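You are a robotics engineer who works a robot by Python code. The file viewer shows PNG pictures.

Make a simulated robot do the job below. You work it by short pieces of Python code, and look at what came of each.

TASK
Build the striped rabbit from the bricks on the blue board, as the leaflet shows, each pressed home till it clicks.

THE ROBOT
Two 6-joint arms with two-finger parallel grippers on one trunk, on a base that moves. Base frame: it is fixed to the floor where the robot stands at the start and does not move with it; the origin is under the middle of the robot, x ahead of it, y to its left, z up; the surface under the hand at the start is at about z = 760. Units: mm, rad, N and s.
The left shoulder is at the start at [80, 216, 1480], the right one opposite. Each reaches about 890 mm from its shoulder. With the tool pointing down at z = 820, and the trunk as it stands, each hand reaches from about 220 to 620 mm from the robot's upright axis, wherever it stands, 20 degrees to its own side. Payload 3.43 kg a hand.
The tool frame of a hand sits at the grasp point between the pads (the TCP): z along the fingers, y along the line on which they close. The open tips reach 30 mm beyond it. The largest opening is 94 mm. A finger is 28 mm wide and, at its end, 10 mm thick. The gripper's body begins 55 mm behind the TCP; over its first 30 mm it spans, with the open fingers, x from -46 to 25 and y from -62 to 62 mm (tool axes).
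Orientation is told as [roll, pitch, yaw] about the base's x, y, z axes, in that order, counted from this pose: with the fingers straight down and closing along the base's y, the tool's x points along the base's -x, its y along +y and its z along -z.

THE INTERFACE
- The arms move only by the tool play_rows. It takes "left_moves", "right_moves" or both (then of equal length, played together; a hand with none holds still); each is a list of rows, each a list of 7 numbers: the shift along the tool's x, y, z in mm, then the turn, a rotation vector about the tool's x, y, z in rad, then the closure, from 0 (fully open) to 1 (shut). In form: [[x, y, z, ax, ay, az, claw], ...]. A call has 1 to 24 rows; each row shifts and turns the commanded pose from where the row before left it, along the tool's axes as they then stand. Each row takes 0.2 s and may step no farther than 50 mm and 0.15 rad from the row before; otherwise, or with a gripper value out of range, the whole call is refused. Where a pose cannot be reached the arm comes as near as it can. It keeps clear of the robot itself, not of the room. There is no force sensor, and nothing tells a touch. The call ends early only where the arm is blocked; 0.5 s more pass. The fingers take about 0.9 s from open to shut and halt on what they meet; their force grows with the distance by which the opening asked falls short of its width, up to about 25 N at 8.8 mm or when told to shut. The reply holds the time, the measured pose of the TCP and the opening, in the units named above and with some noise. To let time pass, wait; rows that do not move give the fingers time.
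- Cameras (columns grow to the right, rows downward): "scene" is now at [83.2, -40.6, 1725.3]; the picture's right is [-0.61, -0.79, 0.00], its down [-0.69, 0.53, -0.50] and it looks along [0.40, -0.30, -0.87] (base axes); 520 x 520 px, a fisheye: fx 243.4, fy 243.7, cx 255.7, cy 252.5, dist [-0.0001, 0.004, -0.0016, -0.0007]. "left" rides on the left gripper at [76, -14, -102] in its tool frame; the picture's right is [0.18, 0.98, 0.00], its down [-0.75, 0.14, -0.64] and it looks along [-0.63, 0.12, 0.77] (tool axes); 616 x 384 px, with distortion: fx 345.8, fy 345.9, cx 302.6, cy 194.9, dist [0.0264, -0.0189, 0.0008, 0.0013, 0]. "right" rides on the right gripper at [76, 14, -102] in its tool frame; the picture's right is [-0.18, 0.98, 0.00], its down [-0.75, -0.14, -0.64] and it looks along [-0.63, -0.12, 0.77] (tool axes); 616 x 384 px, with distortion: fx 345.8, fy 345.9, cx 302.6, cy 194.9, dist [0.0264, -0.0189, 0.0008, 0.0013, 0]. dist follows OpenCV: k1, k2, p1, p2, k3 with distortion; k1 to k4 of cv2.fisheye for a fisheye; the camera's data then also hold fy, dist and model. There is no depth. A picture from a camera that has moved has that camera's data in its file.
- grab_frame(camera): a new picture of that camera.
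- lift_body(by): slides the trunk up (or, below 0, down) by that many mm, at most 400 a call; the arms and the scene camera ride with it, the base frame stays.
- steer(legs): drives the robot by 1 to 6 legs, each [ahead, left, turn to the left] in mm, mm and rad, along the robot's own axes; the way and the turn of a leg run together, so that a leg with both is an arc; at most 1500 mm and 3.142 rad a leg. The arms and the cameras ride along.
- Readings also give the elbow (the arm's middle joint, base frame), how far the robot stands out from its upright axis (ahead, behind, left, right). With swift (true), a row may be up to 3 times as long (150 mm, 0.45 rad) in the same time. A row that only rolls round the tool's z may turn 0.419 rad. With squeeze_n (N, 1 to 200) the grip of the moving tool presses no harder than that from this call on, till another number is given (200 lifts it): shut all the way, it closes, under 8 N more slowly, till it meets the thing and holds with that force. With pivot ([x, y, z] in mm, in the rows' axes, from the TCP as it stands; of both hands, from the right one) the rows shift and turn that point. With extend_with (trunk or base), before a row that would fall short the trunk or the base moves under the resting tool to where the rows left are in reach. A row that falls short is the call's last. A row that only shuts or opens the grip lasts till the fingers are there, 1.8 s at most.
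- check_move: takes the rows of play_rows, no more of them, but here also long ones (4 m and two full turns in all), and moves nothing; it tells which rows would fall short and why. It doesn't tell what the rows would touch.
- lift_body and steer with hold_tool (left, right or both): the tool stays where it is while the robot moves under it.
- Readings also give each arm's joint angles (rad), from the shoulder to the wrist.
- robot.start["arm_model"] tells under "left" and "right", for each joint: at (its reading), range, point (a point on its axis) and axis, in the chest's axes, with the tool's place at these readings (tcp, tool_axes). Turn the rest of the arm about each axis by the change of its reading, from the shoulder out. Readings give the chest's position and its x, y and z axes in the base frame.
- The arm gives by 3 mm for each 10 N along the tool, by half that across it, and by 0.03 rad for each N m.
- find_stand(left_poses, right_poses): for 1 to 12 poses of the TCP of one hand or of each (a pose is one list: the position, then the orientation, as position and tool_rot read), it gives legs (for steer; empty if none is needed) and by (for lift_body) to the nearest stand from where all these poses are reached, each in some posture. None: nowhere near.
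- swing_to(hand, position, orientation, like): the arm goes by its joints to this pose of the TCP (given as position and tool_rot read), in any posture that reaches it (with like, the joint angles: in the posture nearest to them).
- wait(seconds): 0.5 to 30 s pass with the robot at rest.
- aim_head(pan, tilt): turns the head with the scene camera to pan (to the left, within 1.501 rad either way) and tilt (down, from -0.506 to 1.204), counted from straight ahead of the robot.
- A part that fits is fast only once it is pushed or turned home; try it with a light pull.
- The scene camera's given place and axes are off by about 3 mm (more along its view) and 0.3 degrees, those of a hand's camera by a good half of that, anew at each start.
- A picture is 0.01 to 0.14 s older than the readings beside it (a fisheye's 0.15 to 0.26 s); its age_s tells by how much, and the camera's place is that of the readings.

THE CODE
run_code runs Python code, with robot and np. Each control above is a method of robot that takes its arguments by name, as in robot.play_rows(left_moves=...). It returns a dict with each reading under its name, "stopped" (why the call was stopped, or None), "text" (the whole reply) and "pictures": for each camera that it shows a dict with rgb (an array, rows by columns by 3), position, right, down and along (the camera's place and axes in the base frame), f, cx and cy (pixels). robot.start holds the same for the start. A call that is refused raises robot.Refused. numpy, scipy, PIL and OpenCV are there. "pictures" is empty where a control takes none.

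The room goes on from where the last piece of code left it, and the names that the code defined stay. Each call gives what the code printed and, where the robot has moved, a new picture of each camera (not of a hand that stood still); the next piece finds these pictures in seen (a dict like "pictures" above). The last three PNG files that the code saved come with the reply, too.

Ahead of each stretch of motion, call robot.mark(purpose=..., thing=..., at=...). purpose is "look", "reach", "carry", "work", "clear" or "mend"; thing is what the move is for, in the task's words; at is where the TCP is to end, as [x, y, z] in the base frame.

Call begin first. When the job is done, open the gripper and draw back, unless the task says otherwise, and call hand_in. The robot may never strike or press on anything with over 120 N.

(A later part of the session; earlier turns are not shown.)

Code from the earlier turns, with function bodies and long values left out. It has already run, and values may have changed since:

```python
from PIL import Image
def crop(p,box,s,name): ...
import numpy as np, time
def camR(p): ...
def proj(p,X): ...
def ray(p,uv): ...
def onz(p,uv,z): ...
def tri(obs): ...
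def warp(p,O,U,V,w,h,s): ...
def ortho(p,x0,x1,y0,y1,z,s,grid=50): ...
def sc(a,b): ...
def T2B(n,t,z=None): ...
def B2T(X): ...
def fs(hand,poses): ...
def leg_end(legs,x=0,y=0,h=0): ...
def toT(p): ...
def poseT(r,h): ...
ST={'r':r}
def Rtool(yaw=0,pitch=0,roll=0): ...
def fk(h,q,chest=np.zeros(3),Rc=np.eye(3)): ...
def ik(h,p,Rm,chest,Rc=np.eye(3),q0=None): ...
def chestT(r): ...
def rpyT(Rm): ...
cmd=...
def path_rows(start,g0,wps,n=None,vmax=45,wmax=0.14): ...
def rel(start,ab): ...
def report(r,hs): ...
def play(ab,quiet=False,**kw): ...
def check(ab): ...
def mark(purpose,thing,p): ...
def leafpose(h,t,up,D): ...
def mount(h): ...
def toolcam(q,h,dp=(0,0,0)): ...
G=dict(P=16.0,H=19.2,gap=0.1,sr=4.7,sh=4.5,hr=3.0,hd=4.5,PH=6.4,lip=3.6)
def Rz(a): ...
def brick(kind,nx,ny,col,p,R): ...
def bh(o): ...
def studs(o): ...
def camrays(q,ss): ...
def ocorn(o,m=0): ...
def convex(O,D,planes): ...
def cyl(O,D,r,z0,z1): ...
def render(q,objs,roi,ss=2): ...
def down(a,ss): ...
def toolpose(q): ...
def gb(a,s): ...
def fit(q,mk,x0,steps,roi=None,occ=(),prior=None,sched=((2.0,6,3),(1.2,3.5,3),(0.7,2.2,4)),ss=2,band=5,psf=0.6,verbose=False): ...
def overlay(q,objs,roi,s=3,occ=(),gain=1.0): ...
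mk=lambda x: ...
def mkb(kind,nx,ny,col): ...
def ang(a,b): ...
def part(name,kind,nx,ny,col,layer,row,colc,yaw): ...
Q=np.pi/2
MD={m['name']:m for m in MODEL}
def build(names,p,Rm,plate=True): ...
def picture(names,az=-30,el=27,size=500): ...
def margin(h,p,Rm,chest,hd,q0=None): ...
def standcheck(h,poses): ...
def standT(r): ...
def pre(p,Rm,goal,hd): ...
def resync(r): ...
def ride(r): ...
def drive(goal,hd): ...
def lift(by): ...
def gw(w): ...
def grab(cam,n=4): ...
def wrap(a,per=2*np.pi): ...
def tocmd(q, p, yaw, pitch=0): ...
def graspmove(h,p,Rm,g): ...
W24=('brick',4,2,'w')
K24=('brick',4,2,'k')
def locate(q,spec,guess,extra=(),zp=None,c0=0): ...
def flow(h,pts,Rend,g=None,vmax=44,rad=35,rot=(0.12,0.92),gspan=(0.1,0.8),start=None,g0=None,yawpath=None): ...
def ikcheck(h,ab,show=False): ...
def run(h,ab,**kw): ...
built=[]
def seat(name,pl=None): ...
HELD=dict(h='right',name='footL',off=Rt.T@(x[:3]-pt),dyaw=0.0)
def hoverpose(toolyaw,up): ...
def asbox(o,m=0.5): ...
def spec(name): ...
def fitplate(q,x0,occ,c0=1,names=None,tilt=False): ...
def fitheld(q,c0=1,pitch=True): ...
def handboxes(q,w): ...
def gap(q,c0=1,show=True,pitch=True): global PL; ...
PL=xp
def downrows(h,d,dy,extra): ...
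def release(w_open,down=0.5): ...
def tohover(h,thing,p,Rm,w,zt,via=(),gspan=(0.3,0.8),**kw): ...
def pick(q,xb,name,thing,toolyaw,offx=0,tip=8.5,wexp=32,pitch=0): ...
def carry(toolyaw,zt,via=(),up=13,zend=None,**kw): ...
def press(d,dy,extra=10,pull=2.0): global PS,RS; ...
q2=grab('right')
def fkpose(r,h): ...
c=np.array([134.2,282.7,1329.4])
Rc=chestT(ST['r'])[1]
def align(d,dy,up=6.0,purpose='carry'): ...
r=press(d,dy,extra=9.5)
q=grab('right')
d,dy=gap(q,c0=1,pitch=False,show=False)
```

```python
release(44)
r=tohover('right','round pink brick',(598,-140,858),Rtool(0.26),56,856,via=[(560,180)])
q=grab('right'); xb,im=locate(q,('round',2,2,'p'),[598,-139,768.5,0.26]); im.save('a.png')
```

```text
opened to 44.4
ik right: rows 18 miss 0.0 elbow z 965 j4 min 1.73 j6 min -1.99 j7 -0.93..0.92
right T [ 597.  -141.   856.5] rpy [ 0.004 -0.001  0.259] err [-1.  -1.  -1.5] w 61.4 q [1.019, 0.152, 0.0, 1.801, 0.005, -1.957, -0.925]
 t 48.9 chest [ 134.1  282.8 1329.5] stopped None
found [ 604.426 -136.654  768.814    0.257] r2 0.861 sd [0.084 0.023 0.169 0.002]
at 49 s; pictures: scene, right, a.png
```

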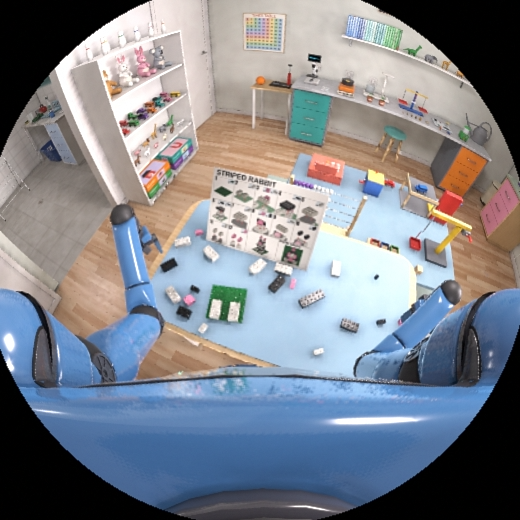

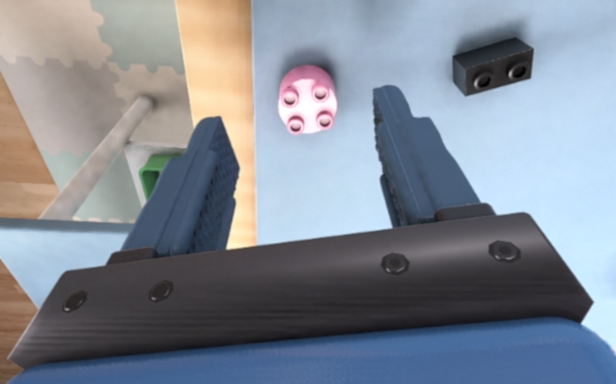

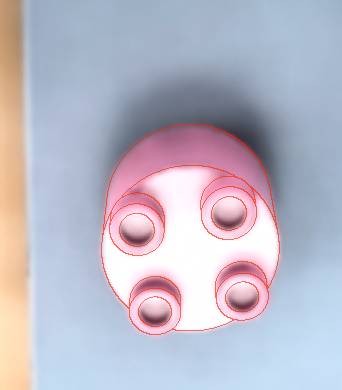

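```python
LOC={}
LOC['k12R'],_=locate(q,('brick',2,1,'k'),[586,-42,768.5,1.95])
_flow=flow
def flow(h,pts,Rend,g=None,gspan=(0.3,0.8),**kw):
    return _flow(h,pts,Rend,g=g,gspan=(gspan[0],gspan[0]+1e-6),**kw)
pick(q,xb,'tail','round pink brick',xb[3],tip=9.5)
carry(PL[3],856,via=[(570,180)],up=12)
q=grab('right'); d,dy=gap(q,c0=0,pitch=False)
```

```text
found [580.46  -41.476 766.502   1.948] r2 0.835 sd [0.044 0.08  0.134 0.002]
ik right: rows 6 miss 0.0 elbow z 976 j4 min 1.67 j6 min -1.91 j7 -0.92..-0.91
right T [ 604.4 -135.5  806.7] rpy [ 0.004 -0.001  0.259] err [-1.   0.3 -1.7] w 30.3 q [1.002, 0.133, 0.0, 1.672, 0.003, -1.806, -0.908]
 t 51.2 chest [ 134.1  282.8 1329.5] stopped None
ik right: rows 19 miss 0.0 elbow z 965 j4 min 1.43 j6 min -1.99 j7 -0.91..0.83
right T [520.2 522.3 826.7] rpy [0.    0.005 0.222] err [ 0.9 -0.5 -0.5] w 30.1 q [-0.7, 0.356, 0.0, 1.419, 0.003, -1.778, 0.827]
 t 55.5 chest [ 134.2  282.6 1329.5] stopped None
in hand [-2.119 -0.284 40.436] dyaw -0.002 pitch 0.000 r2 0.487 | plate [471.927 513.56  768.643   0.227] r2 0.649 | to seat [ -2.422   0.982 -10.782] turn 0.004 | tool-cmd [-0.094  0.433 -0.928]
at 55 s; pictures: scene, right, a.png
```

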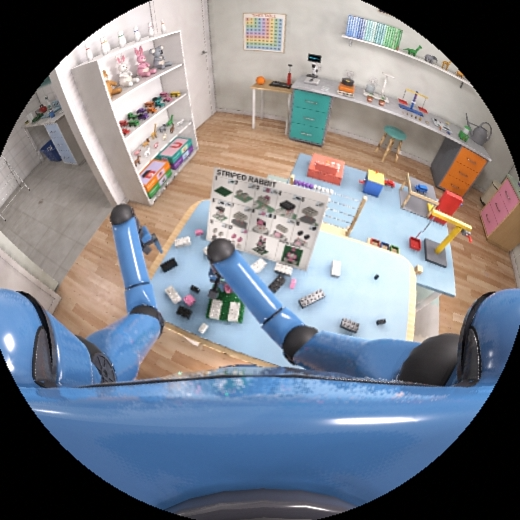

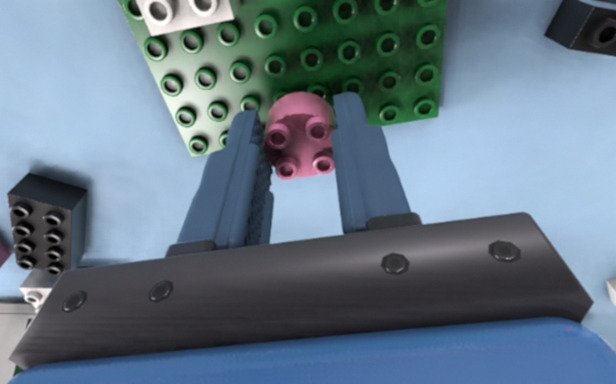

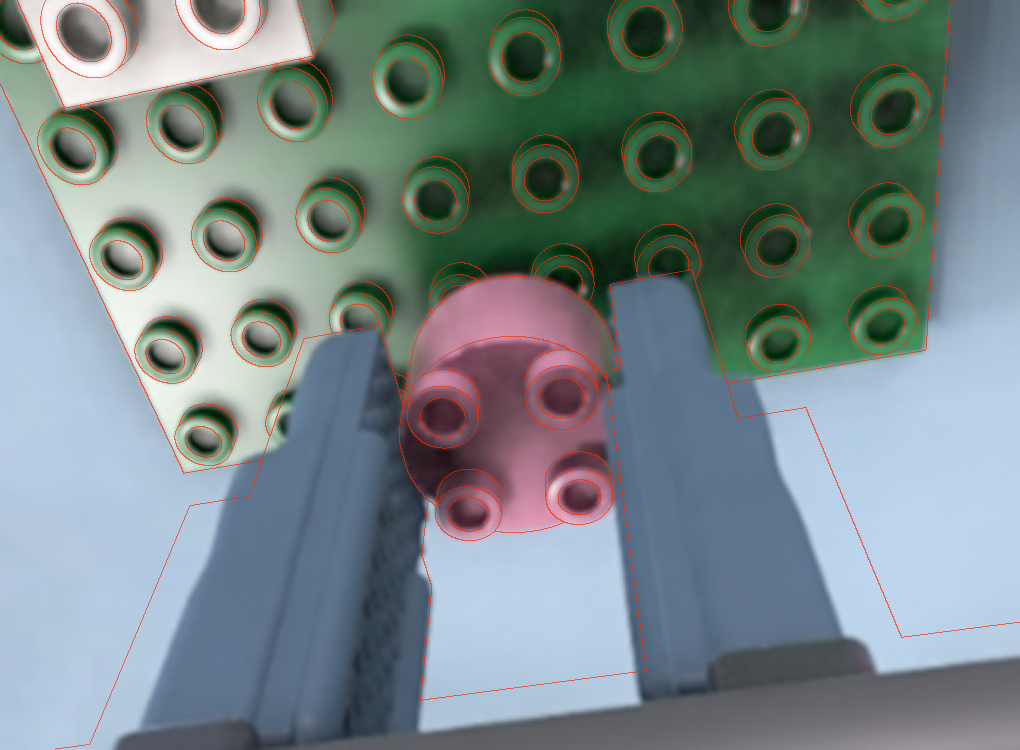

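```python
def finish(d,dy,extra,pull=2.5,tol=0.7,show=False):
    h=HELD['h']
    for k in range(3):
        align(d,dy,6.3 if k==0 else 5.6)
        q=grab(h); d,dy=gap(q,c0=1,pitch=False,show=False)
        if np.hypot(*d[:2])<tol and abs(dy)<0.012: break
    else: raise RuntimeError('not lined up')
    z0=HELD['off'][2]
    r=press(d,dy,extra=extra,pull=pull); print('fk-cmd',fkpose(r,h)-cmd[h][0])
    q=grab(h); d,dy=gap(q,c0=1,pitch=False,show=show); print('slip %.2f gap %.2f'%(z0-HELD['off'][2],-d[2]))
    return q,d,dy
q,d,dy=finish(d,dy,extra=8.5)
```

```text
fk-cmd [ 0.777  2.065 -0.477] [-0.707, 0.356, 0.0, 1.407, 0.002, -1.766, 0.834] [ 134.067  282.924 1329.5  ]
in hand [-2.461 -0.292 41.035] dyaw -0.004 pitch 0.000 r2 0.474 | plate [472.59  513.687 769.054   0.225] r2 0.656 | to seat [ 0.483 -1.011 -5.887] turn 0.004 | tool-cmd [-0.289  1.505 -0.332]
fk-cmd [ 0.576  2.024 -0.873] [-0.705, 0.354, 0.0, 1.408, 0.003, -1.766, 0.834] [ 134.135  282.998 1329.5  ]
in hand [-2.331 -0.269 40.831] dyaw -0.005 pitch 0.000 r2 0.475 | plate [473.605 512.401 768.46    0.223] r2 0.657 | to seat [ 0.201 -0.2   -5.695] turn 0.006 | tool-cmd [ 0.669  0.327 -1.035]
right T [517.3 524.9 817.7] rpy [-0.002  0.005  0.233] err [-0.3  2.3 -1.5] w 30.0 q [-0.705, 0.353, 0.0, 1.4, 0.002, -1.754, 0.826]
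 t 58.5 chest [ 133.9  282.8 1329.4] stopped None
fk-cmd [ 0.537  2.574 -0.668]
in hand [-2.295 -0.204 40.828] dyaw -0.008 pitch 0.000 r2 0.466 | plate [471.518 512.447 773.261   0.231] r2 0.642 | to seat [-1.154 -0.063  1.769] turn 0.007 | tool-cmd [-0.36   0.65  -0.511]
slip 0.00 gap -1.77
at 58 s; pictures: scene, right
```

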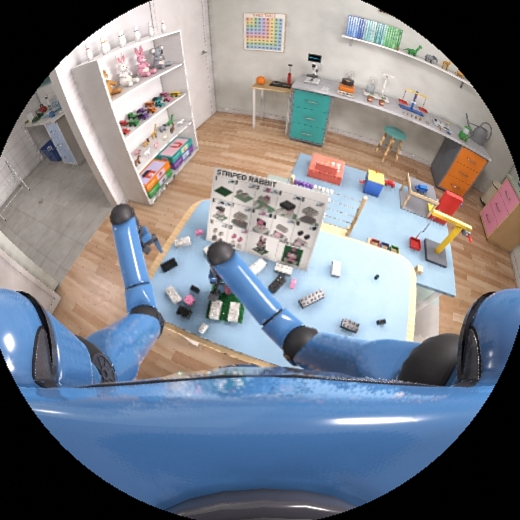

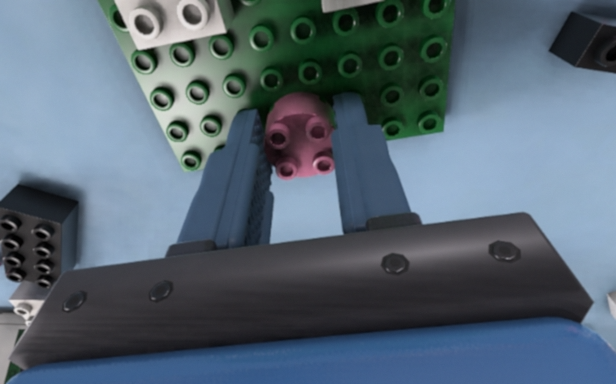

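```python
print(fitplate(q,PL,handboxes(q,32)+[asbox(fitheld(q,3,False)[2][0])],c0=3,tilt=True)[:2])
release(44,down=2.2)
r=tohover('right','white 2x4 brick',(738,172,860),Rtool(0.128+Q),84,858,via=[(620,230)])
q=grab('right'); xb,im=locate(q,W24,[738,172,768.5,0.128]); im.save('a.png')
```

```text
(array([471.321, 512.463, 773.477,   0.229,  -0.003,   0.007]), {'r2': np.float64(0.655), 'sd': array([0.018, 0.012, 0.033, 0.   , 0.   , 0.   ]), 'roi': (0, 0, 534, 202)})
opened to 44.3
ik right: rows 15 miss 0.0 elbow z 970 j4 min 1.44 j6 min -1.98 j7 -1.56..0.82
right T [737.4 171.6 858. ] rpy [ 0.007 -0.001  1.697] err [-0.6 -0.4 -2. ] w 84.1 q [0.211, 0.316, 0.0, 1.583, 0.002, -1.904, -1.557]
 t 62.6 chest [ 134.3  282.9 1329.5] stopped None
found [739.002 174.163 770.018   0.127] r2 0.803 sd [0.016 0.04  0.085 0.001]
at 63 s; pictures: scene, right, a.png
```

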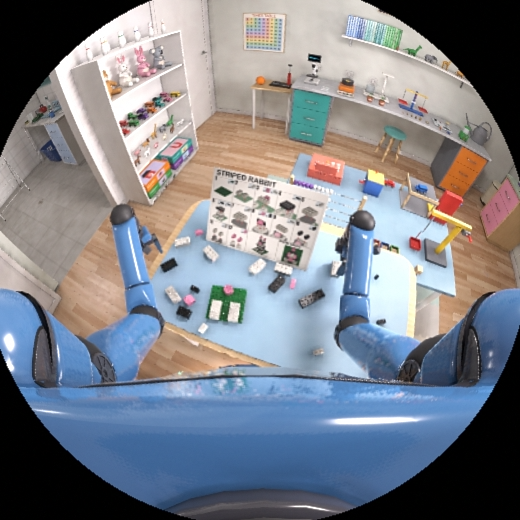

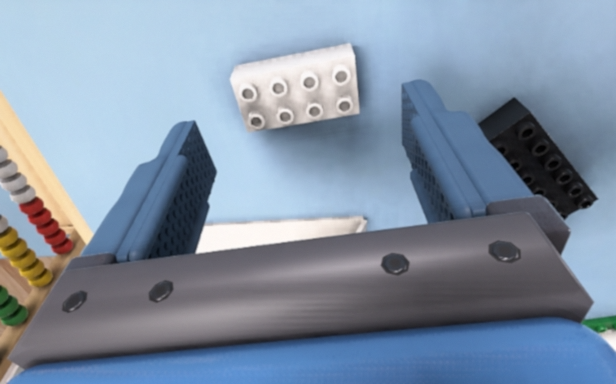

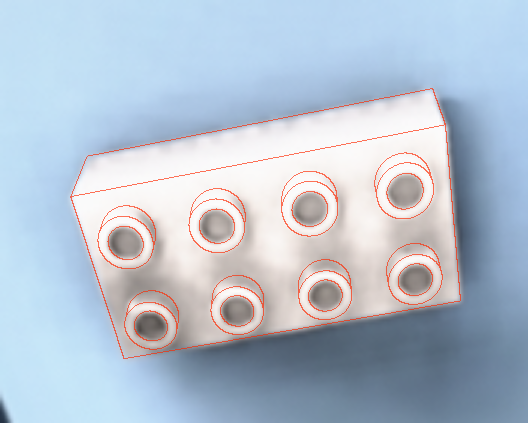

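```python
pick(q,xb,'seat','white 2x4 brick',xb[3]+Q,offx=4.0,tip=9.0,wexp=64)
carry(PL[3],858,via=[(610,220)],up=29,zend=862)
q=grab('right'); d,dy=gap(q,c0=0,pitch=False)
```

```text
ik right: rows 6 miss 0.0 elbow z 994 j4 min 1.45 j6 min -1.86 j7 -1.55..-1.55
right T [738.6 177.1 807.4] rpy [0.006 0.001 1.697] err [-1.  -0.9 -1.3] w 62.5 q [0.197, 0.302, 0.0, 1.44, 0.002, -1.747, -1.543]
 t 65.1 chest [ 134.3  282.9 1329.5] stopped None
ik right: rows 15 miss 0.0 elbow z 968 j4 min 1.49 j6 min -1.99 j7 -1.55..0.87
right T [489.8 517.9 843.7] rpy [-0.004  0.005  0.227] err [-1.1  0.9  0. ] w 62.5 q [-0.752, 0.309, 0.0, 1.541, 0.0, -1.854, 0.876]
 t 68.6 chest [ 134.2  282.4 1329.5] stopped None
in hand [ 4.028  0.024 38.853] dyaw -1.566 pitch 0.000 r2 0.675 | plate [471.509 513.426 769.861   0.231] r2 0.747 | to seat [  1.32    0.707 -28.565] turn -0.001 | tool-cmd [-1.233  0.414 -0.032]
at 69 s; pictures: scene, right, a.png
```

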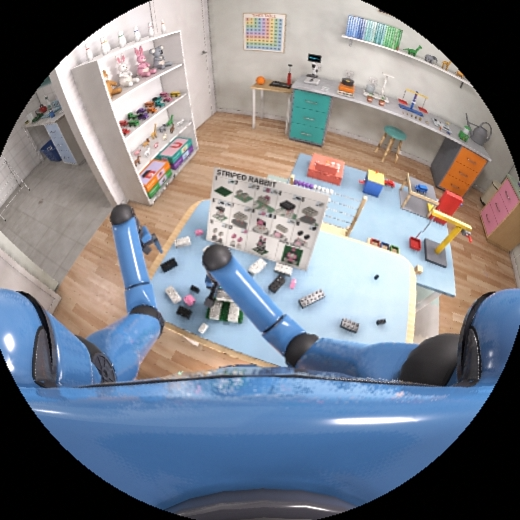

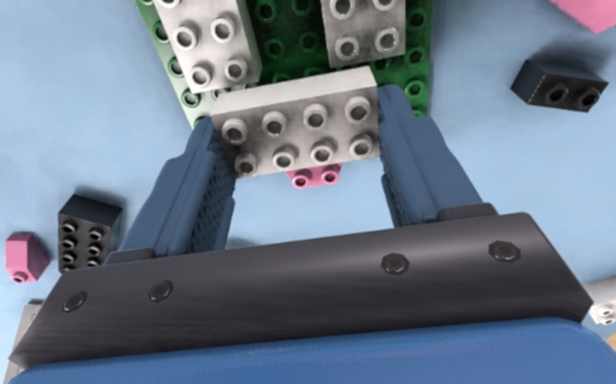

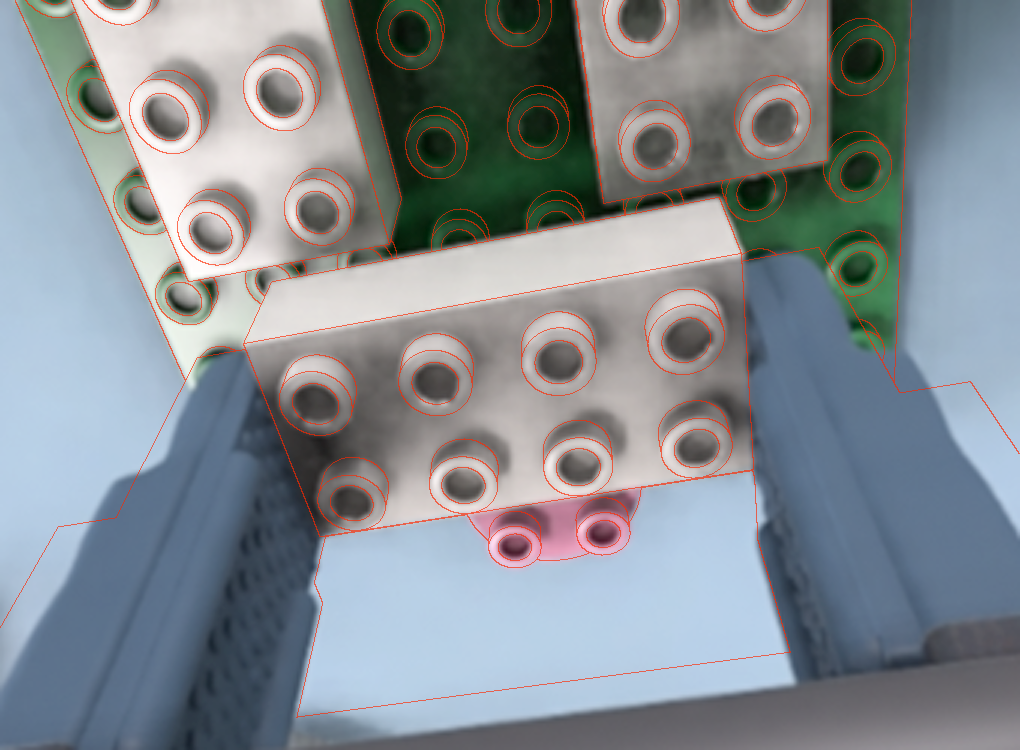

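```python
def inrows(d): return Rz(-PL[3])@d
align(d,dy,22.0)
q=grab('right'); d,dy=gap(q,c0=1,pitch=False,show=False); print(inrows(d))
if abs(inrows(d)[0])>0.25 or abs(dy)>0.005:
    align(d,dy,20.3)
    q=grab('right'); d,dy=gap(q,c0=2,pitch=False,show=False); print(inrows(d))
if abs(inrows(d)[0])<0.4:
    align(d,dy,15.5)
    q=grab('right'); d,dy=gap(q,c0=1,pitch=False,show=False); print(inrows(d))
```

```text
fk-cmd [-0.689  1.409 -1.181] [-0.75, 0.309, 0.0, 1.52, 0.0, -1.834, 0.873] [ 134.135  282.998 1329.5  ]
in hand [ 3.989 -0.004 38.954] dyaw -1.567 pitch 0.000 r2 0.656 | plate [472.373 513.549 769.611   0.231] r2 0.767 | to seat [ -0.25   -0.193 -21.852] turn -0.001 | tool-cmd [-0.132  0.75  -0.332]
[ -0.287  -0.131 -21.852]
fk-cmd [-0.221  2.096 -1.162] [-0.75, 0.309, 0.0, 1.515, 0.0, -1.827, 0.874] [ 134.067  282.924 1329.5  ]
in hand [ 3.956 -0.003 39.034] dyaw -1.566 pitch 0.000 r2 0.601 | plate [471.973 513.364 768.93    0.231] r2 0.774 | to seat [ -0.051  -0.294 -19.801] turn -0.002 | tool-cmd [-0.593  0.86  -1.424]
[ -0.117  -0.275 -19.801]
fk-cmd [-1.467  1.882 -1.561] [-0.752, 0.305, 0.0, 1.506, 0.0, -1.815, 0.874] [ 134.067  282.924 1329.5  ]
in hand [ 4.04  -0.003 38.966] dyaw -1.565 pitch 0.000 r2 0.528 | plate [470.912 512.648 768.751   0.228] r2 0.765 | to seat [ -0.146  -0.605 -15.927] turn -0.006 | tool-cmd [-1.404  0.71  -1.244]
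[ -0.279  -0.557 -15.927]
at 71 s; pictures: scene, right
```

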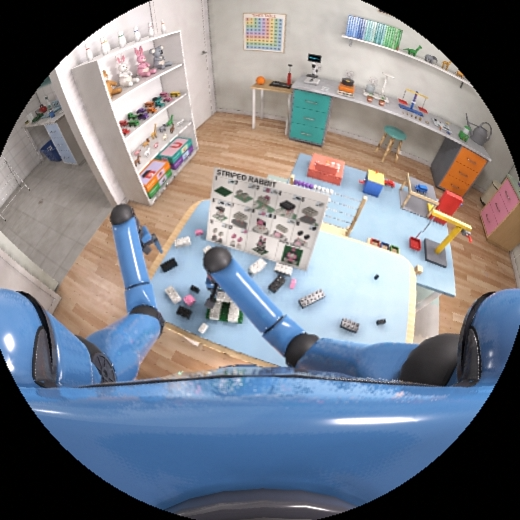

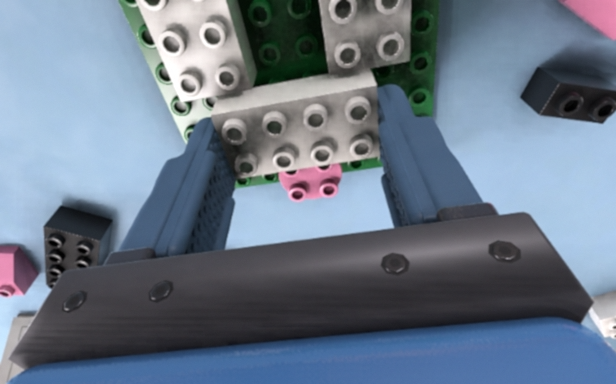

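```python
dr=inrows(d); dr[0]=0
q,d,dy=finish(Rz(PL[3])@dr,dy*0.5,extra=10,show=True)
```

```text
fk-cmd [ 0.1    2.656 -0.699] [-0.749, 0.304, 0.0, 1.48, 0.0, -1.787, 0.873] [ 134.135  282.998 1329.5  ]
in hand [ 4.541  0.017 38.23 ] dyaw -1.565 pitch 0.000 r2 0.551 | plate [471.21  513.321 769.041   0.227] r2 0.755 | to seat [-0.428 -0.008 -6.9  ] turn -0.006 | tool-cmd [-0.367  1.414 -1.101]
right T [492.  517.4 816.4] rpy [-0.002  0.003  0.218] err [ 0.3  0.7 -0.9] w 62.5 q [-0.749, 0.298, 0.0, 1.47, 0.0, -1.773, 0.881]
 t 73.8 chest [ 134.3  282.9 1329.4] stopped None
fk-cmd [-0.299  0.929 -2.329]
in hand [ 4.197 -0.076 38.636] dyaw -1.570 pitch 0.000 r2 0.547 | plate [470.231 513.123 771.096   0.221] r2 0.749 | to seat [-0.475  0.107  0.778] turn 0.001 | tool-cmd [-1.296  0.961 -1.906]
slip -0.41 gap -0.78
at 74 s; pictures: scene, right, a.png
```

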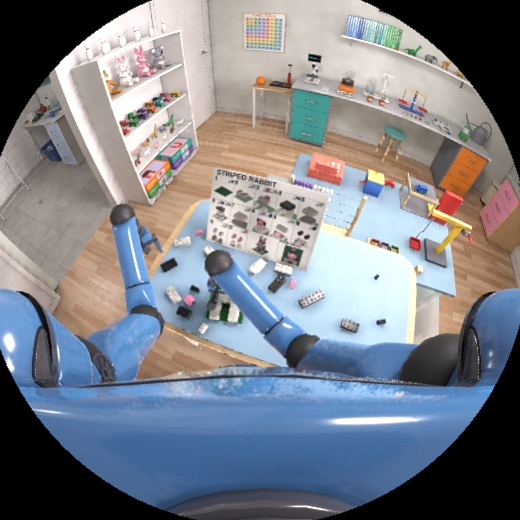

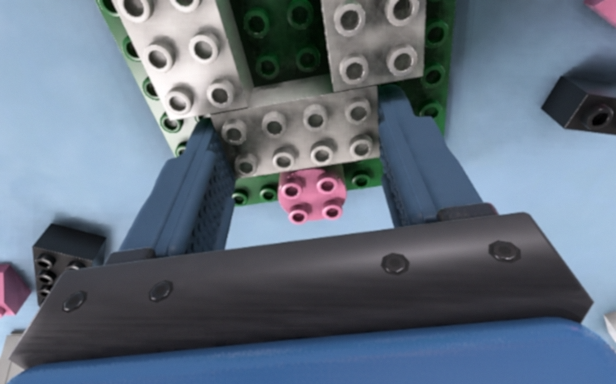

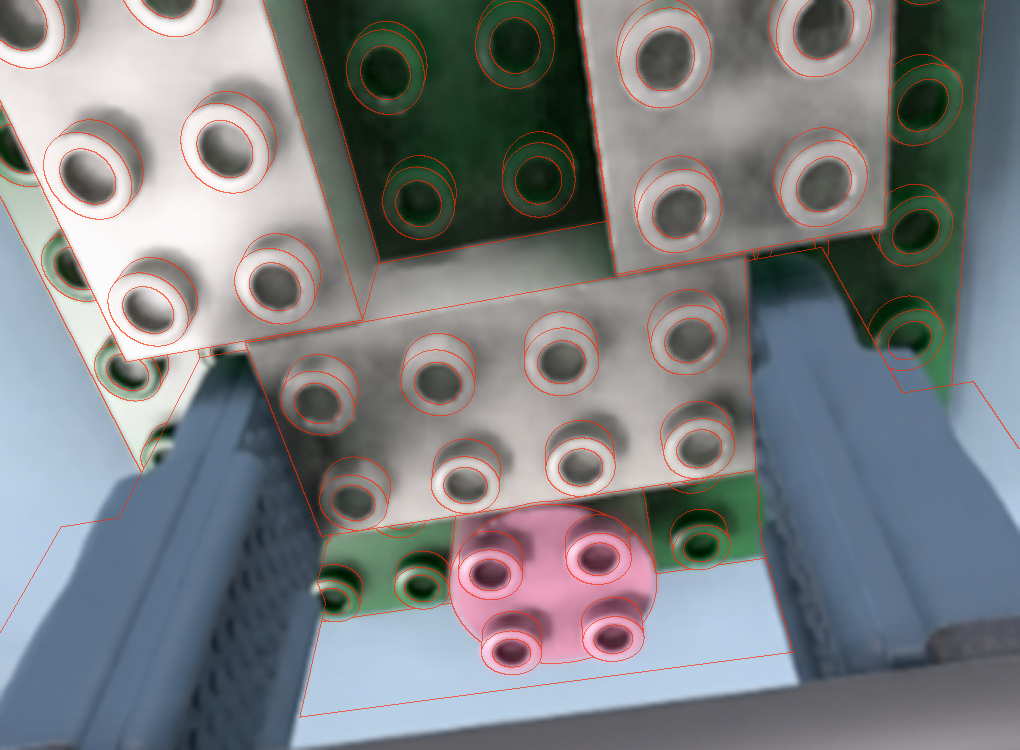

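```python
BIAS={'right':0.55,'left':0.3}
def gap(q,c0=1,show=True,pitch=False,bias=None):
    global PL
    h=q['cam']
    G['gam']=1.6 if MD[HELD['name']]['col']=='w' else 1.0
    xh,ih,oh=fitheld(q,c0,pitch); pt,Rt=toolpose(q); hb=handboxes(q,q['w']+2); G['gam']=1.0
    xp,ip,op=fitplate(q,PL,hb+[asbox(oh[0])],c0=c0); s,sy=seat(HELD['name'],xp)
    per=np.pi if MD[HELD['name']]['nx']!=MD[HELD['name']]['ny'] else np.pi/2
    HELD['off']=Rt.T@(xh[:3]-pt); HELD['dyaw']=xh[3]-rpyT(Rt)[2]; PL=xp
    v=xh[:3]+[0,0,20]-q['position']; b=HELD.get('bias',BIAS[h]) if bias is None else bias
    d=s-(xh[:3]+v/v[2]*b); dy=wrap(sy-xh[3],per) if spec(HELD['name'])[:3]!=('round',1,1) else 0
    print('hand',HELD['off'].round(2),'dyaw %.3f'%HELD['dyaw'],'r2',ih['r2'],'| plate',xp.round(3),'r2',ip['r2'],'| to seat (rows,cols,z)',inrows(d).round(2),'turn %.3f'%dy)
    if show:
        c=proj(q,xh[:3]); u0=int(np.clip(c[0]-170,0,616-340)); overlay(q,op+oh,(u0,0,u0+340,250),3,hb,gain=1.5).save('a.png')
    return d,dy
def align(d,dy,up=6.0,purpose='carry'):
    h=HELD['h']; p0,Ra=cmd[h]; e=rpyT(Ra); Rm=Rtool(e[2]+dy,e[1],e[0]); off=HELD['off']
    ps=p0+Ra@off+d-Rm@off+[0,0,up]
    mark(purpose,HELD['thing'],ps); return play({h:path_rows(cmd[h],1,[(ps,Rm,1,8)])},quiet=True)
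release(74,down=1.0)
r=tohover('right','black 2x4 brick',(603,378,860),Rtool(-0.35),52,860)
q=grab('right'); xb,im=locate(q,K24,[603,378,768.5,-0.35]); im.save('a.png')
```

```text
opened to 73.5
ik right: rows 7 miss 0.0 elbow z 982 j4 min 1.52 j6 min -1.95 j7 0.88..1.08
right T [602.7 379.1 859. ] rpy [ 0.     0.006 -0.35 ] err [-0.3  1.1 -1. ] w 51.6 q [-0.353, 0.208, 0.0, 1.738, 0.005, -1.948, 1.054]
 t 76.4 chest [ 134.1  282.7 1329.5] stopped None
found [601.058 372.728 769.566  -0.377] r2 0.675 sd [0.053 0.043 0.142 0.001]
at 76 s; pictures: scene, right, a.png
```

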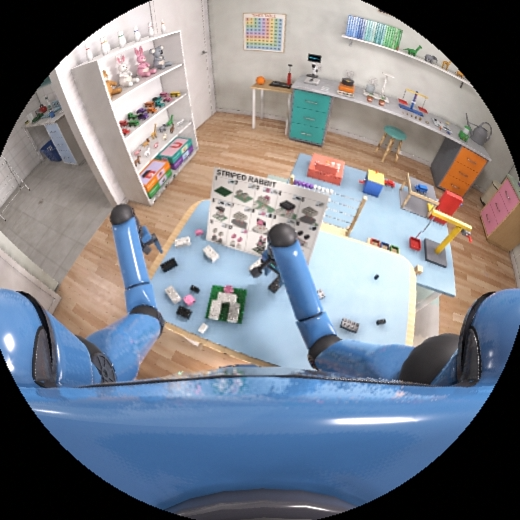

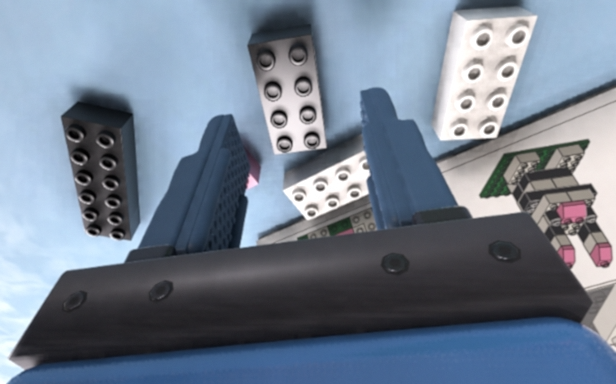

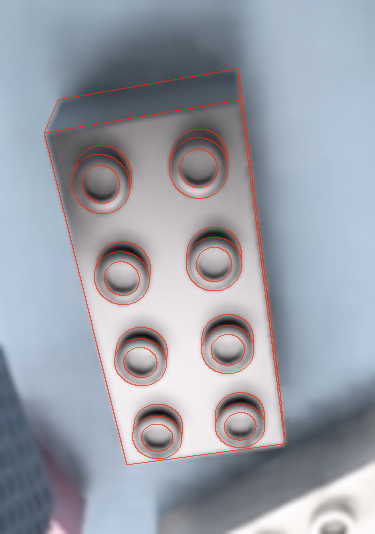

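```python
LOC['k26'],_=locate(q,('brick',6,2,'k'),[590,237,768.5,-0.76])
LOC['W4'],_=locate(q,W24,[646,462,768.5,-0.469])
pick(q,xb,'b2b','black 2x4 brick',xb[3],offx=1.0,tip=9.5)
carry(PL[3]-Q,862,up=11,zend=866)
q=grab('right'); d,dy=gap(q,c0=0)
```

```text
found [589.28  234.97  767.957  -0.782] r2 0.779 sd [0.028 0.075 0.082 0.001]
found [644.036 462.801 769.408  -0.472] r2 0.828 sd [0.05  0.026 0.085 0.001]
ik right: rows 6 miss 0.0 elbow z 979 j4 min 1.63 j6 min -1.91 j7 1.06..1.06
right T [604.5 371.1 808.2] rpy [ 0.002  0.    -0.379] err [-0.3  0.7 -0.6] w 30.4 q [-0.337, 0.171, 0.0, 1.623, 0.002, -1.792, 1.068]
 t 78.7 chest [ 134.   282.9 1329.5] stopped None
ik right: rows 11 miss 0.0 elbow z 979 j4 min 1.57 j6 min -1.96 j7 1.06..2.46
right T [485.8 515.9 844.8] rpy [-0.002  0.    -1.35 ] err [-0.2  0.2 -0.6] w 30.4 q [-0.757, 0.297, 0.0, 1.564, 0.002, -1.862, 2.461]
 t 81.3 chest [ 134.2  282.6 1329.5] stopped None
hand [ 0.4   0.02 40.42] dyaw 0.005 r2 0.557 | plate [472.061 514.389 768.911   0.222] r2 0.777 | to seat (rows,cols,z) [ 2.27  1.12 -9.96] turn -0.002
at 81 s; pictures: scene, right, a.png
```

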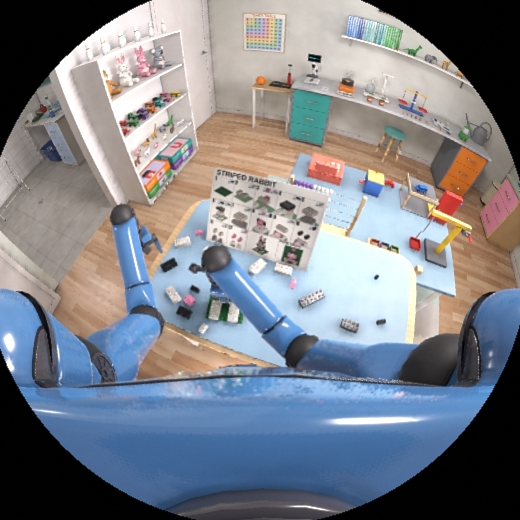

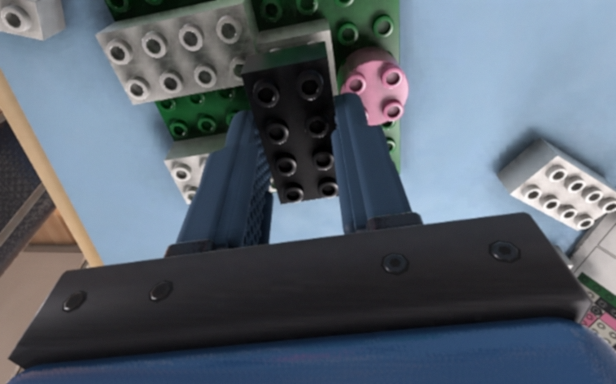

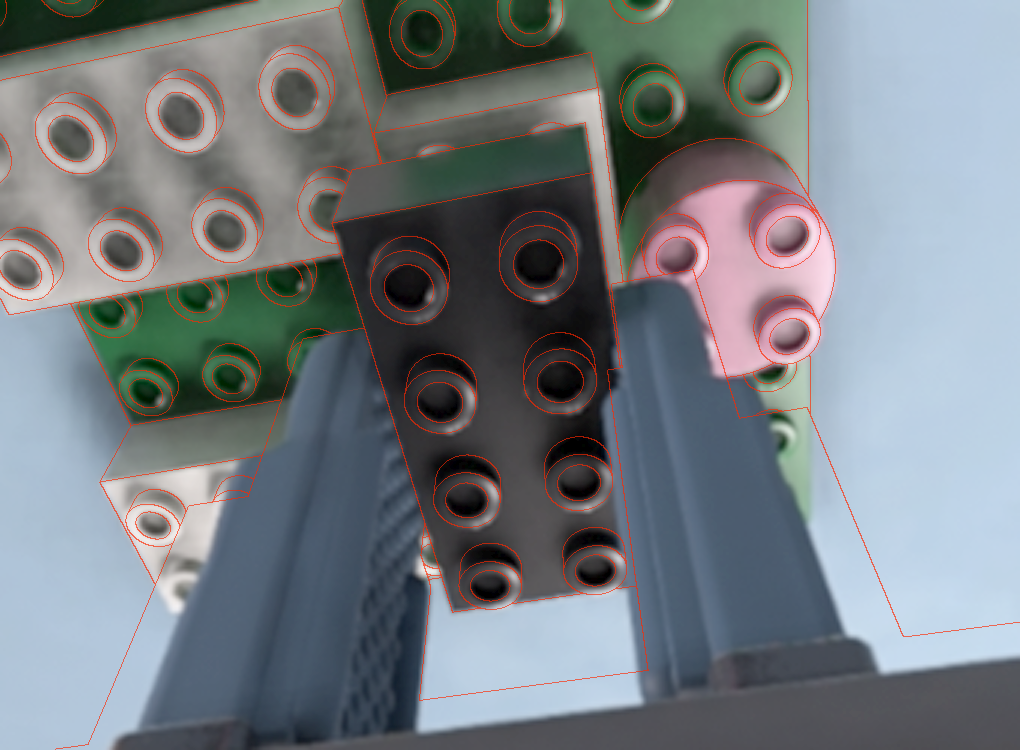

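```python
q,d,dy=finish(d,dy,extra=10)
```

```text
hand [ 0.49  0.03 40.24] dyaw 0.008 r2 0.485 | plate [471.765 516.254 769.098   0.223] r2 0.783 | to seat (rows,cols,z) [ 0.55 -0.48 -6.43] turn -0.006
hand [ 0.69  0.1  39.94] dyaw 0.006 r2 0.473 | plate [472.002 514.523 769.281   0.221] r2 0.787 | to seat (rows,cols,z) [ 0.09 -0.92 -5.45] turn 0.004
hand [ 0.64  0.13 39.88] dyaw 0.004 r2 0.464 | plate [472.138 514.984 768.584   0.224] r2 0.787 | to seat (rows,cols,z) [-0.28  0.02 -6.22] turn 0.006
right T [489.  517.2 835.3] rpy [-0.001  0.    -1.351] err [ 0.3  1.2 -2. ] w 30.4 q [-0.756, 0.3, 0.0, 1.532, 0.002, -1.833, 2.457]
 t 85.1 chest [ 133.9  282.4 1328.7] stopped None
fk-cmd [-1.307  1.687 -2.623]
hand [ 1.09  0.26 38.51] dyaw 0.004 r2 0.486 | plate [472.773 516.715 768.519   0.225] r2 0.777 | to seat (rows,cols,z) [-0.53 -0.41 -2.61] turn -0.000
slip 1.37 gap 2.61
at 85 s; pictures: scene, right
```

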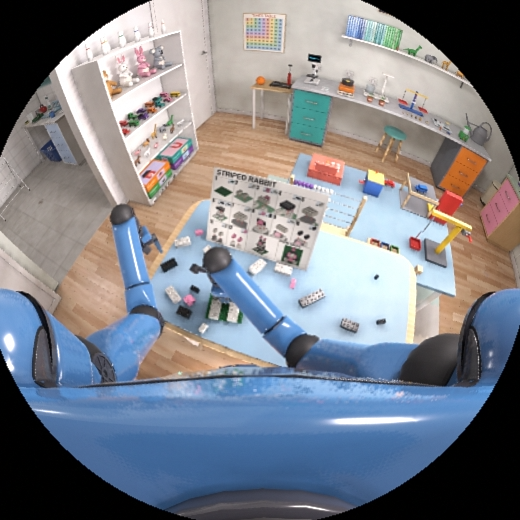

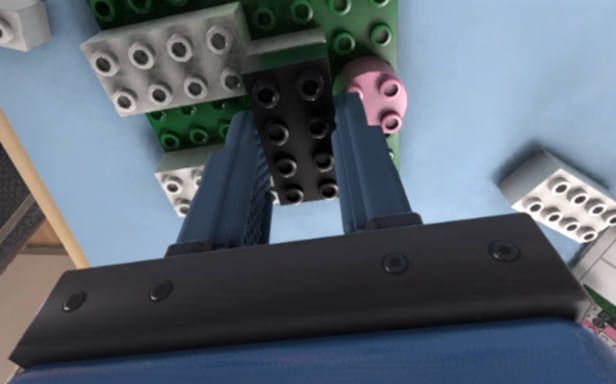

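```python
q=grab('right',10); hb=handboxes(q,q['w']+2)
roi=(215,10,375,220)
xh,ih,oh=fitheld(q,2,False)
a=overlay(q,build(built+['b2b'],PL[:3],Rz(PL[3])),roi,3,hb,gain=2.2); b=overlay(q,build(built,PL[:3],Rz(PL[3]))+oh,roi,3,hb,gain=2.2); c=overlay(q,[],roi,3,gain=2.2)
im=Image.new('RGB',(1450,630)); im.paste(a,(0,0)); im.paste(b,(485,0)); im.paste(c,(970,0)); im.save('a.png')
pt,Rt=toolpose(q)
for gam in(0.3,0.6,1.0,1.6):
    G['gam']=gam; xh,ih,oh=fitheld(q,2,True); print(gam,Rt.T@(xh[:3]-pt),xh[4],ih['r2'])
G['gam']=1.0
```

```text
0.3 [ 0.552  0.131 39.124] -0.011995850851007692 0.587
0.6 [ 0.825  0.198 38.79 ] -0.006126008750529196 0.547
1.0 [ 1.11   0.27  38.491] 0.0010041102139791197 0.487
1.6 [ 1.295  0.332 38.209] 0.003871747003913024 0.388
at 85 s; pictures: a.png
```

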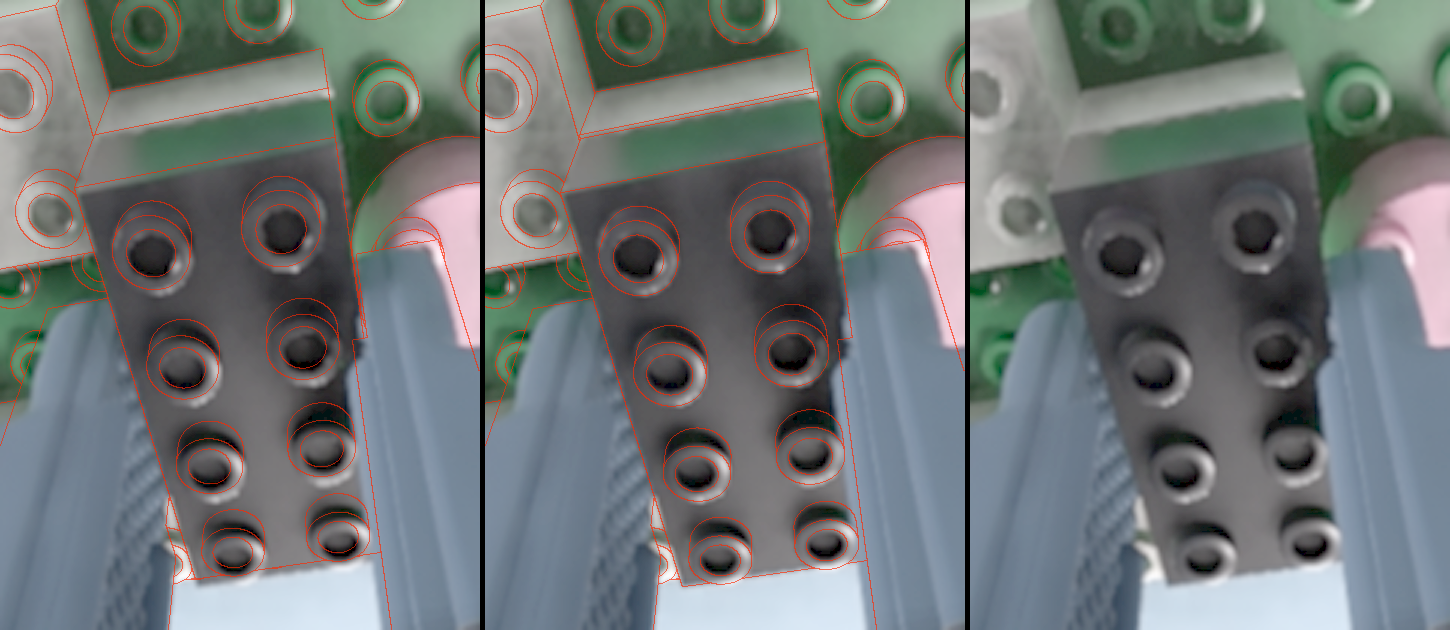

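```python
def gap(q,c0=1,show=True,pitch=False,bias=None):
    global PL
    h=q['cam']
    G['gam']=dict(w=1.3,k=0.35,p=1.0)[MD[HELD['name']]['col']]
    xh,ih,oh=fitheld(q,c0,pitch); pt,Rt=toolpose(q); hb=handboxes(q,q['w']+2); G['gam']=0.7
    xp,ip,op=fitplate(q,PL,hb+[asbox(oh[0])],c0=c0); s,sy=seat(HELD['name'],xp); G['gam']=1.0
    per=np.pi if MD[HELD['name']]['nx']!=MD[HELD['name']]['ny'] else np.pi/2
    HELD['off']=Rt.T@(xh[:3]-pt); HELD['dyaw']=xh[3]-rpyT(Rt)[2]; PL=xp
    v=xh[:3]+[0,0,20]-q['position']; b=HELD.get('bias',BIAS[h] if MD[HELD['name']]['col']!='k' else 0) if bias is None else bias
    d=s-(xh[:3]+v/v[2]*b); dy=wrap(sy-xh[3],per) if spec(HELD['name'])[:3]!=('round',1,1) else 0
    print('hand',HELD['off'].round(2),'dyaw %.3f'%HELD['dyaw'],'r2',ih['r2'],'| plate',xp.round(3),'r2',ip['r2'],'| to seat (rows,cols,z)',inrows(d).round(2),'turn %.3f'%dy)
    if show:
        c=proj(q,xh[:3]); u0=int(np.clip(c[0]-170,0,616-340)); overlay(q,op+oh,(u0,0,u0+340,250),3,hb,gain=1.5).save('a.png')
    return d,dy
d,dy=gap(q,c0=2,show=False)
h='right'; p0,Ra=cmd[h]; PS=p0+d*[0.7,0.7,1]; RS=Ra
mark('work',HELD['thing'],PS)
r=play({h:path_rows(cmd[h],1,[(PS+[0,0,1.5],RS,1,4),(PS-[0,0,12],RS,1,3.5)])})
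q=grab('right'); d,dy=gap(q,c0=2,show=False)
```

```text
hand [ 1.08  0.22 38.6 ] dyaw 0.001 r2 0.58 | plate [472.778 516.726 768.507   0.225] r2 0.766 | to seat (rows,cols,z) [-0.42 -0.07 -1.98] turn 0.002
right T [487.3 517.3 833.4] rpy [ 0.001  0.003 -1.352] err [-1.2  1.4 10. ] w 30.6 q [-0.754, 0.3, 0.0, 1.517, 0.002, -1.817, 2.456]
 t 86.3 chest [ 131.5  280.1 1330.5] stopped None
hand [ 0.6   0.08 38.94] dyaw 0.002 r2 0.57 | plate [472.04  515.804 770.908   0.212] r2 0.328 | to seat (rows,cols,z) [-0.48  1.28  1.43] turn -0.009
at 86 s; pictures: scene
```

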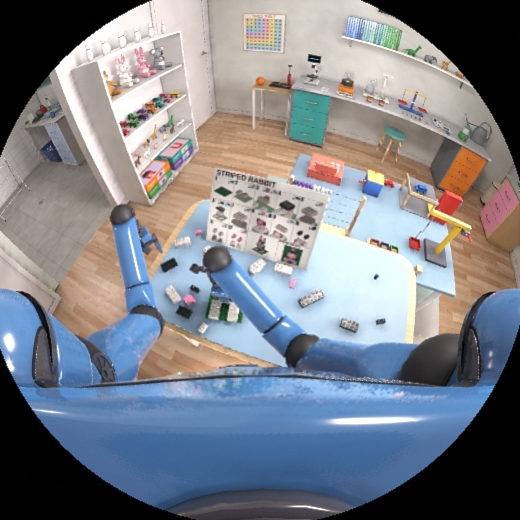

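```python
d,dy=gap(q,c0=0,show=False)
if -d[2]<0.9:
    r=play({h:path_rows(cmd[h],1,[(PS+[0,0,3],RS,1,8)])})
    q=grab('right'); d,dy=gap(q,c0=0,show=True)
```

```text
hand [ 0.56  0.07 39.  ] dyaw 0.002 r2 0.57 | plate [472.461 514.833 770.192   0.222] r2 0.764 | to seat (rows,cols,z) [-0.26  0.45  0.77] turn 0.001
right T [487.7 515.8 837.7] rpy [-0.002  0.001 -1.351] err [-0.7 -0.1 -0.7] w 30.5 q [-0.752, 0.297, 0.0, 1.541, 0.002, -1.838, 2.456]
 t 87.2 chest [ 134.3  282.  1328.8] stopped None
hand [ 0.84  0.12 38.69] dyaw 0.001 r2 0.569 | plate [472.488 512.031 773.182   0.222] r2 0.764 | to seat (rows,cols,z) [-0.27  0.13  0.34] turn 0.001
at 87 s; pictures: scene, right, a.png
```

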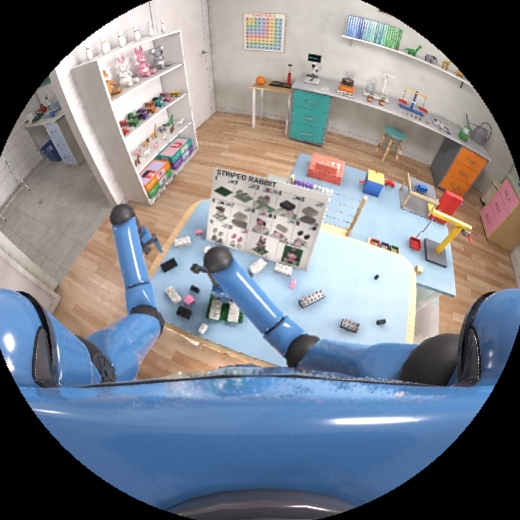

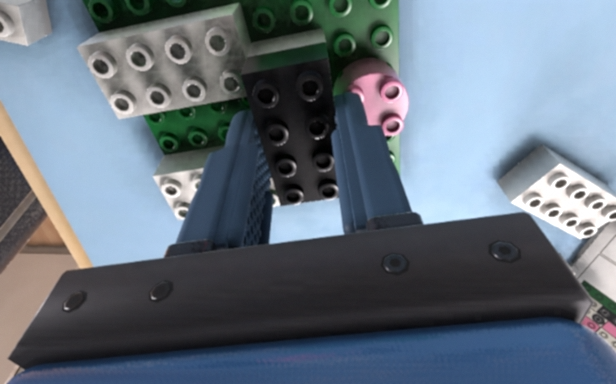

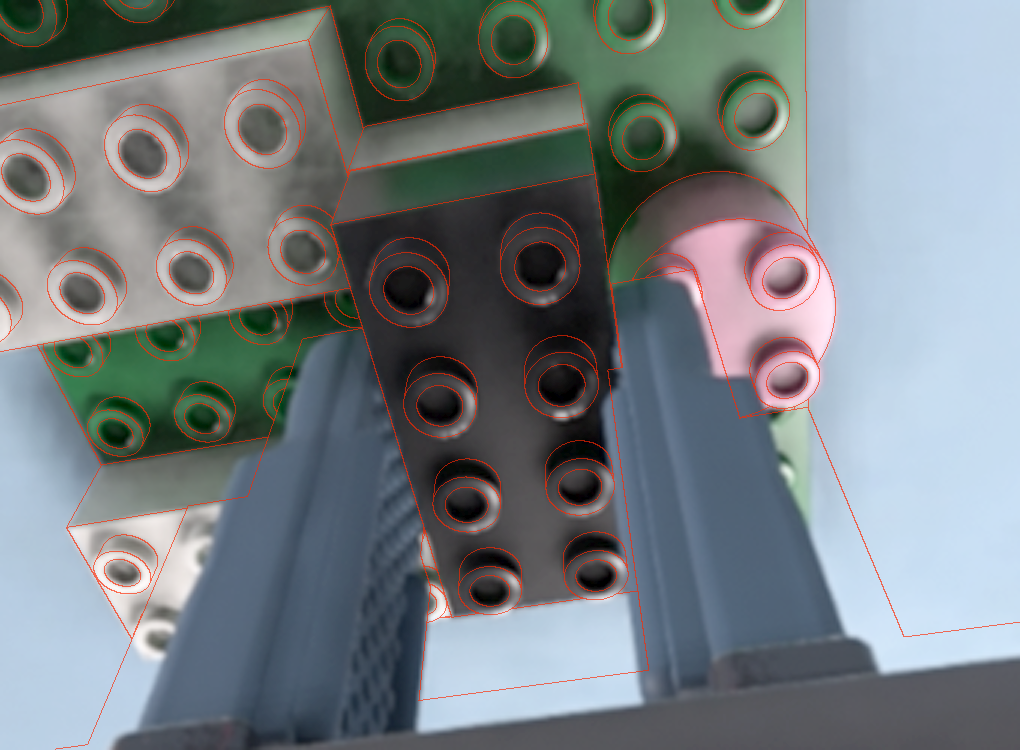

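```python
release(44,down=1.3)
r=tohover('right','black 2x4 brick',(533,76,860),Rtool(-0.05),82,868)
q=grab('right'); G['gam']=0.5; xb,im=locate(q,K24,[533,76,768.5,1.52]); im.save('a.png'); G['gam']=1.0
```

```text
opened to 44.5
ik right: rows 13 miss 2.1 elbow z 965 j4 min 1.58 j6 min -2.01 j7 -0.08..2.45
every row is in reach
Traceback (most recent call last):
  File "code46", line 3, in <module>
    r=tohover('right','black 2x4 brick',(533,76,860),Rtool(-0.05),82,868)
  File "code27", line 10, in tohover
    mark('reach',thing,p); return run(h,ab)
                                  ~~~^^^^^^
  File "code22", line 36, in run
    if not(ok and 'every row' in c['text']): print(c['text']); raise RuntimeError('not in reach')
                                                               ^^^^^^^^^^^^^^^^^^^^^^^^^^^^^^^^^^
RuntimeError: not in reach
at 88 s; pictures: scene, right
```

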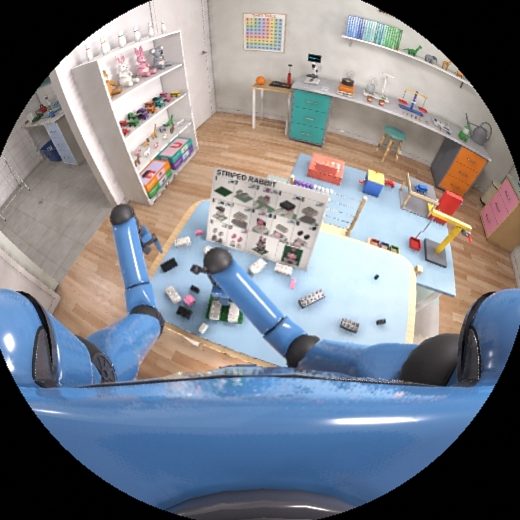

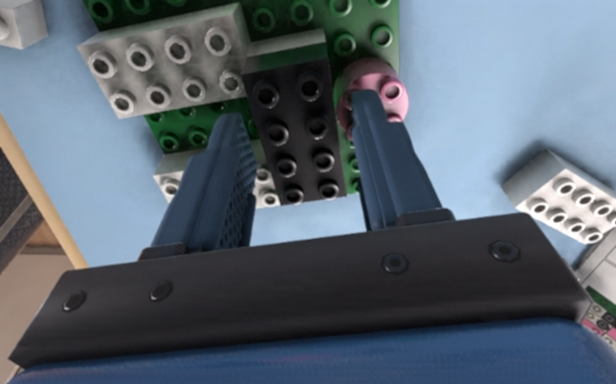

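```python
mark('clear','black 2x4 brick',cmd['right'][0]+[0,0,100]); r=lift(100)
h='right'; p=np.array([533,76,860.]); ab=flow(h,[p],Rtool(-0.05),g=gw(82),rot=(0,0.95))
mark('reach','black 2x4 brick',p); r=run(h,ab)
q=grab('right'); G['gam']=0.5; xb,im=locate(q,K24,[533,76,768.5,1.52]); im.save('a.png'); G['gam']=1.0
```

```text
trunk [ 133.728  282.557 1429.3  ] None
ik right: rows 12 miss 0.0 elbow z 1065 j4 min 1.58 j6 min -1.85 j7 -0.08..2.38
right T [532.7  77.2 859.8] rpy [ 0.001  0.006 -0.047] err [-0.3  1.2 -0.2] w 81.4 q [0.471, -0.29, 0.0, 1.957, 0.0, -1.672, -0.073]
 t 93.0 chest [ 133.4  281.3 1429.1] stopped None
found [531.645  78.077 769.322   1.469] r2 0.795 sd [0.049 0.022 0.117 0.001]
at 93 s; pictures: scene, right, left, a.png
```

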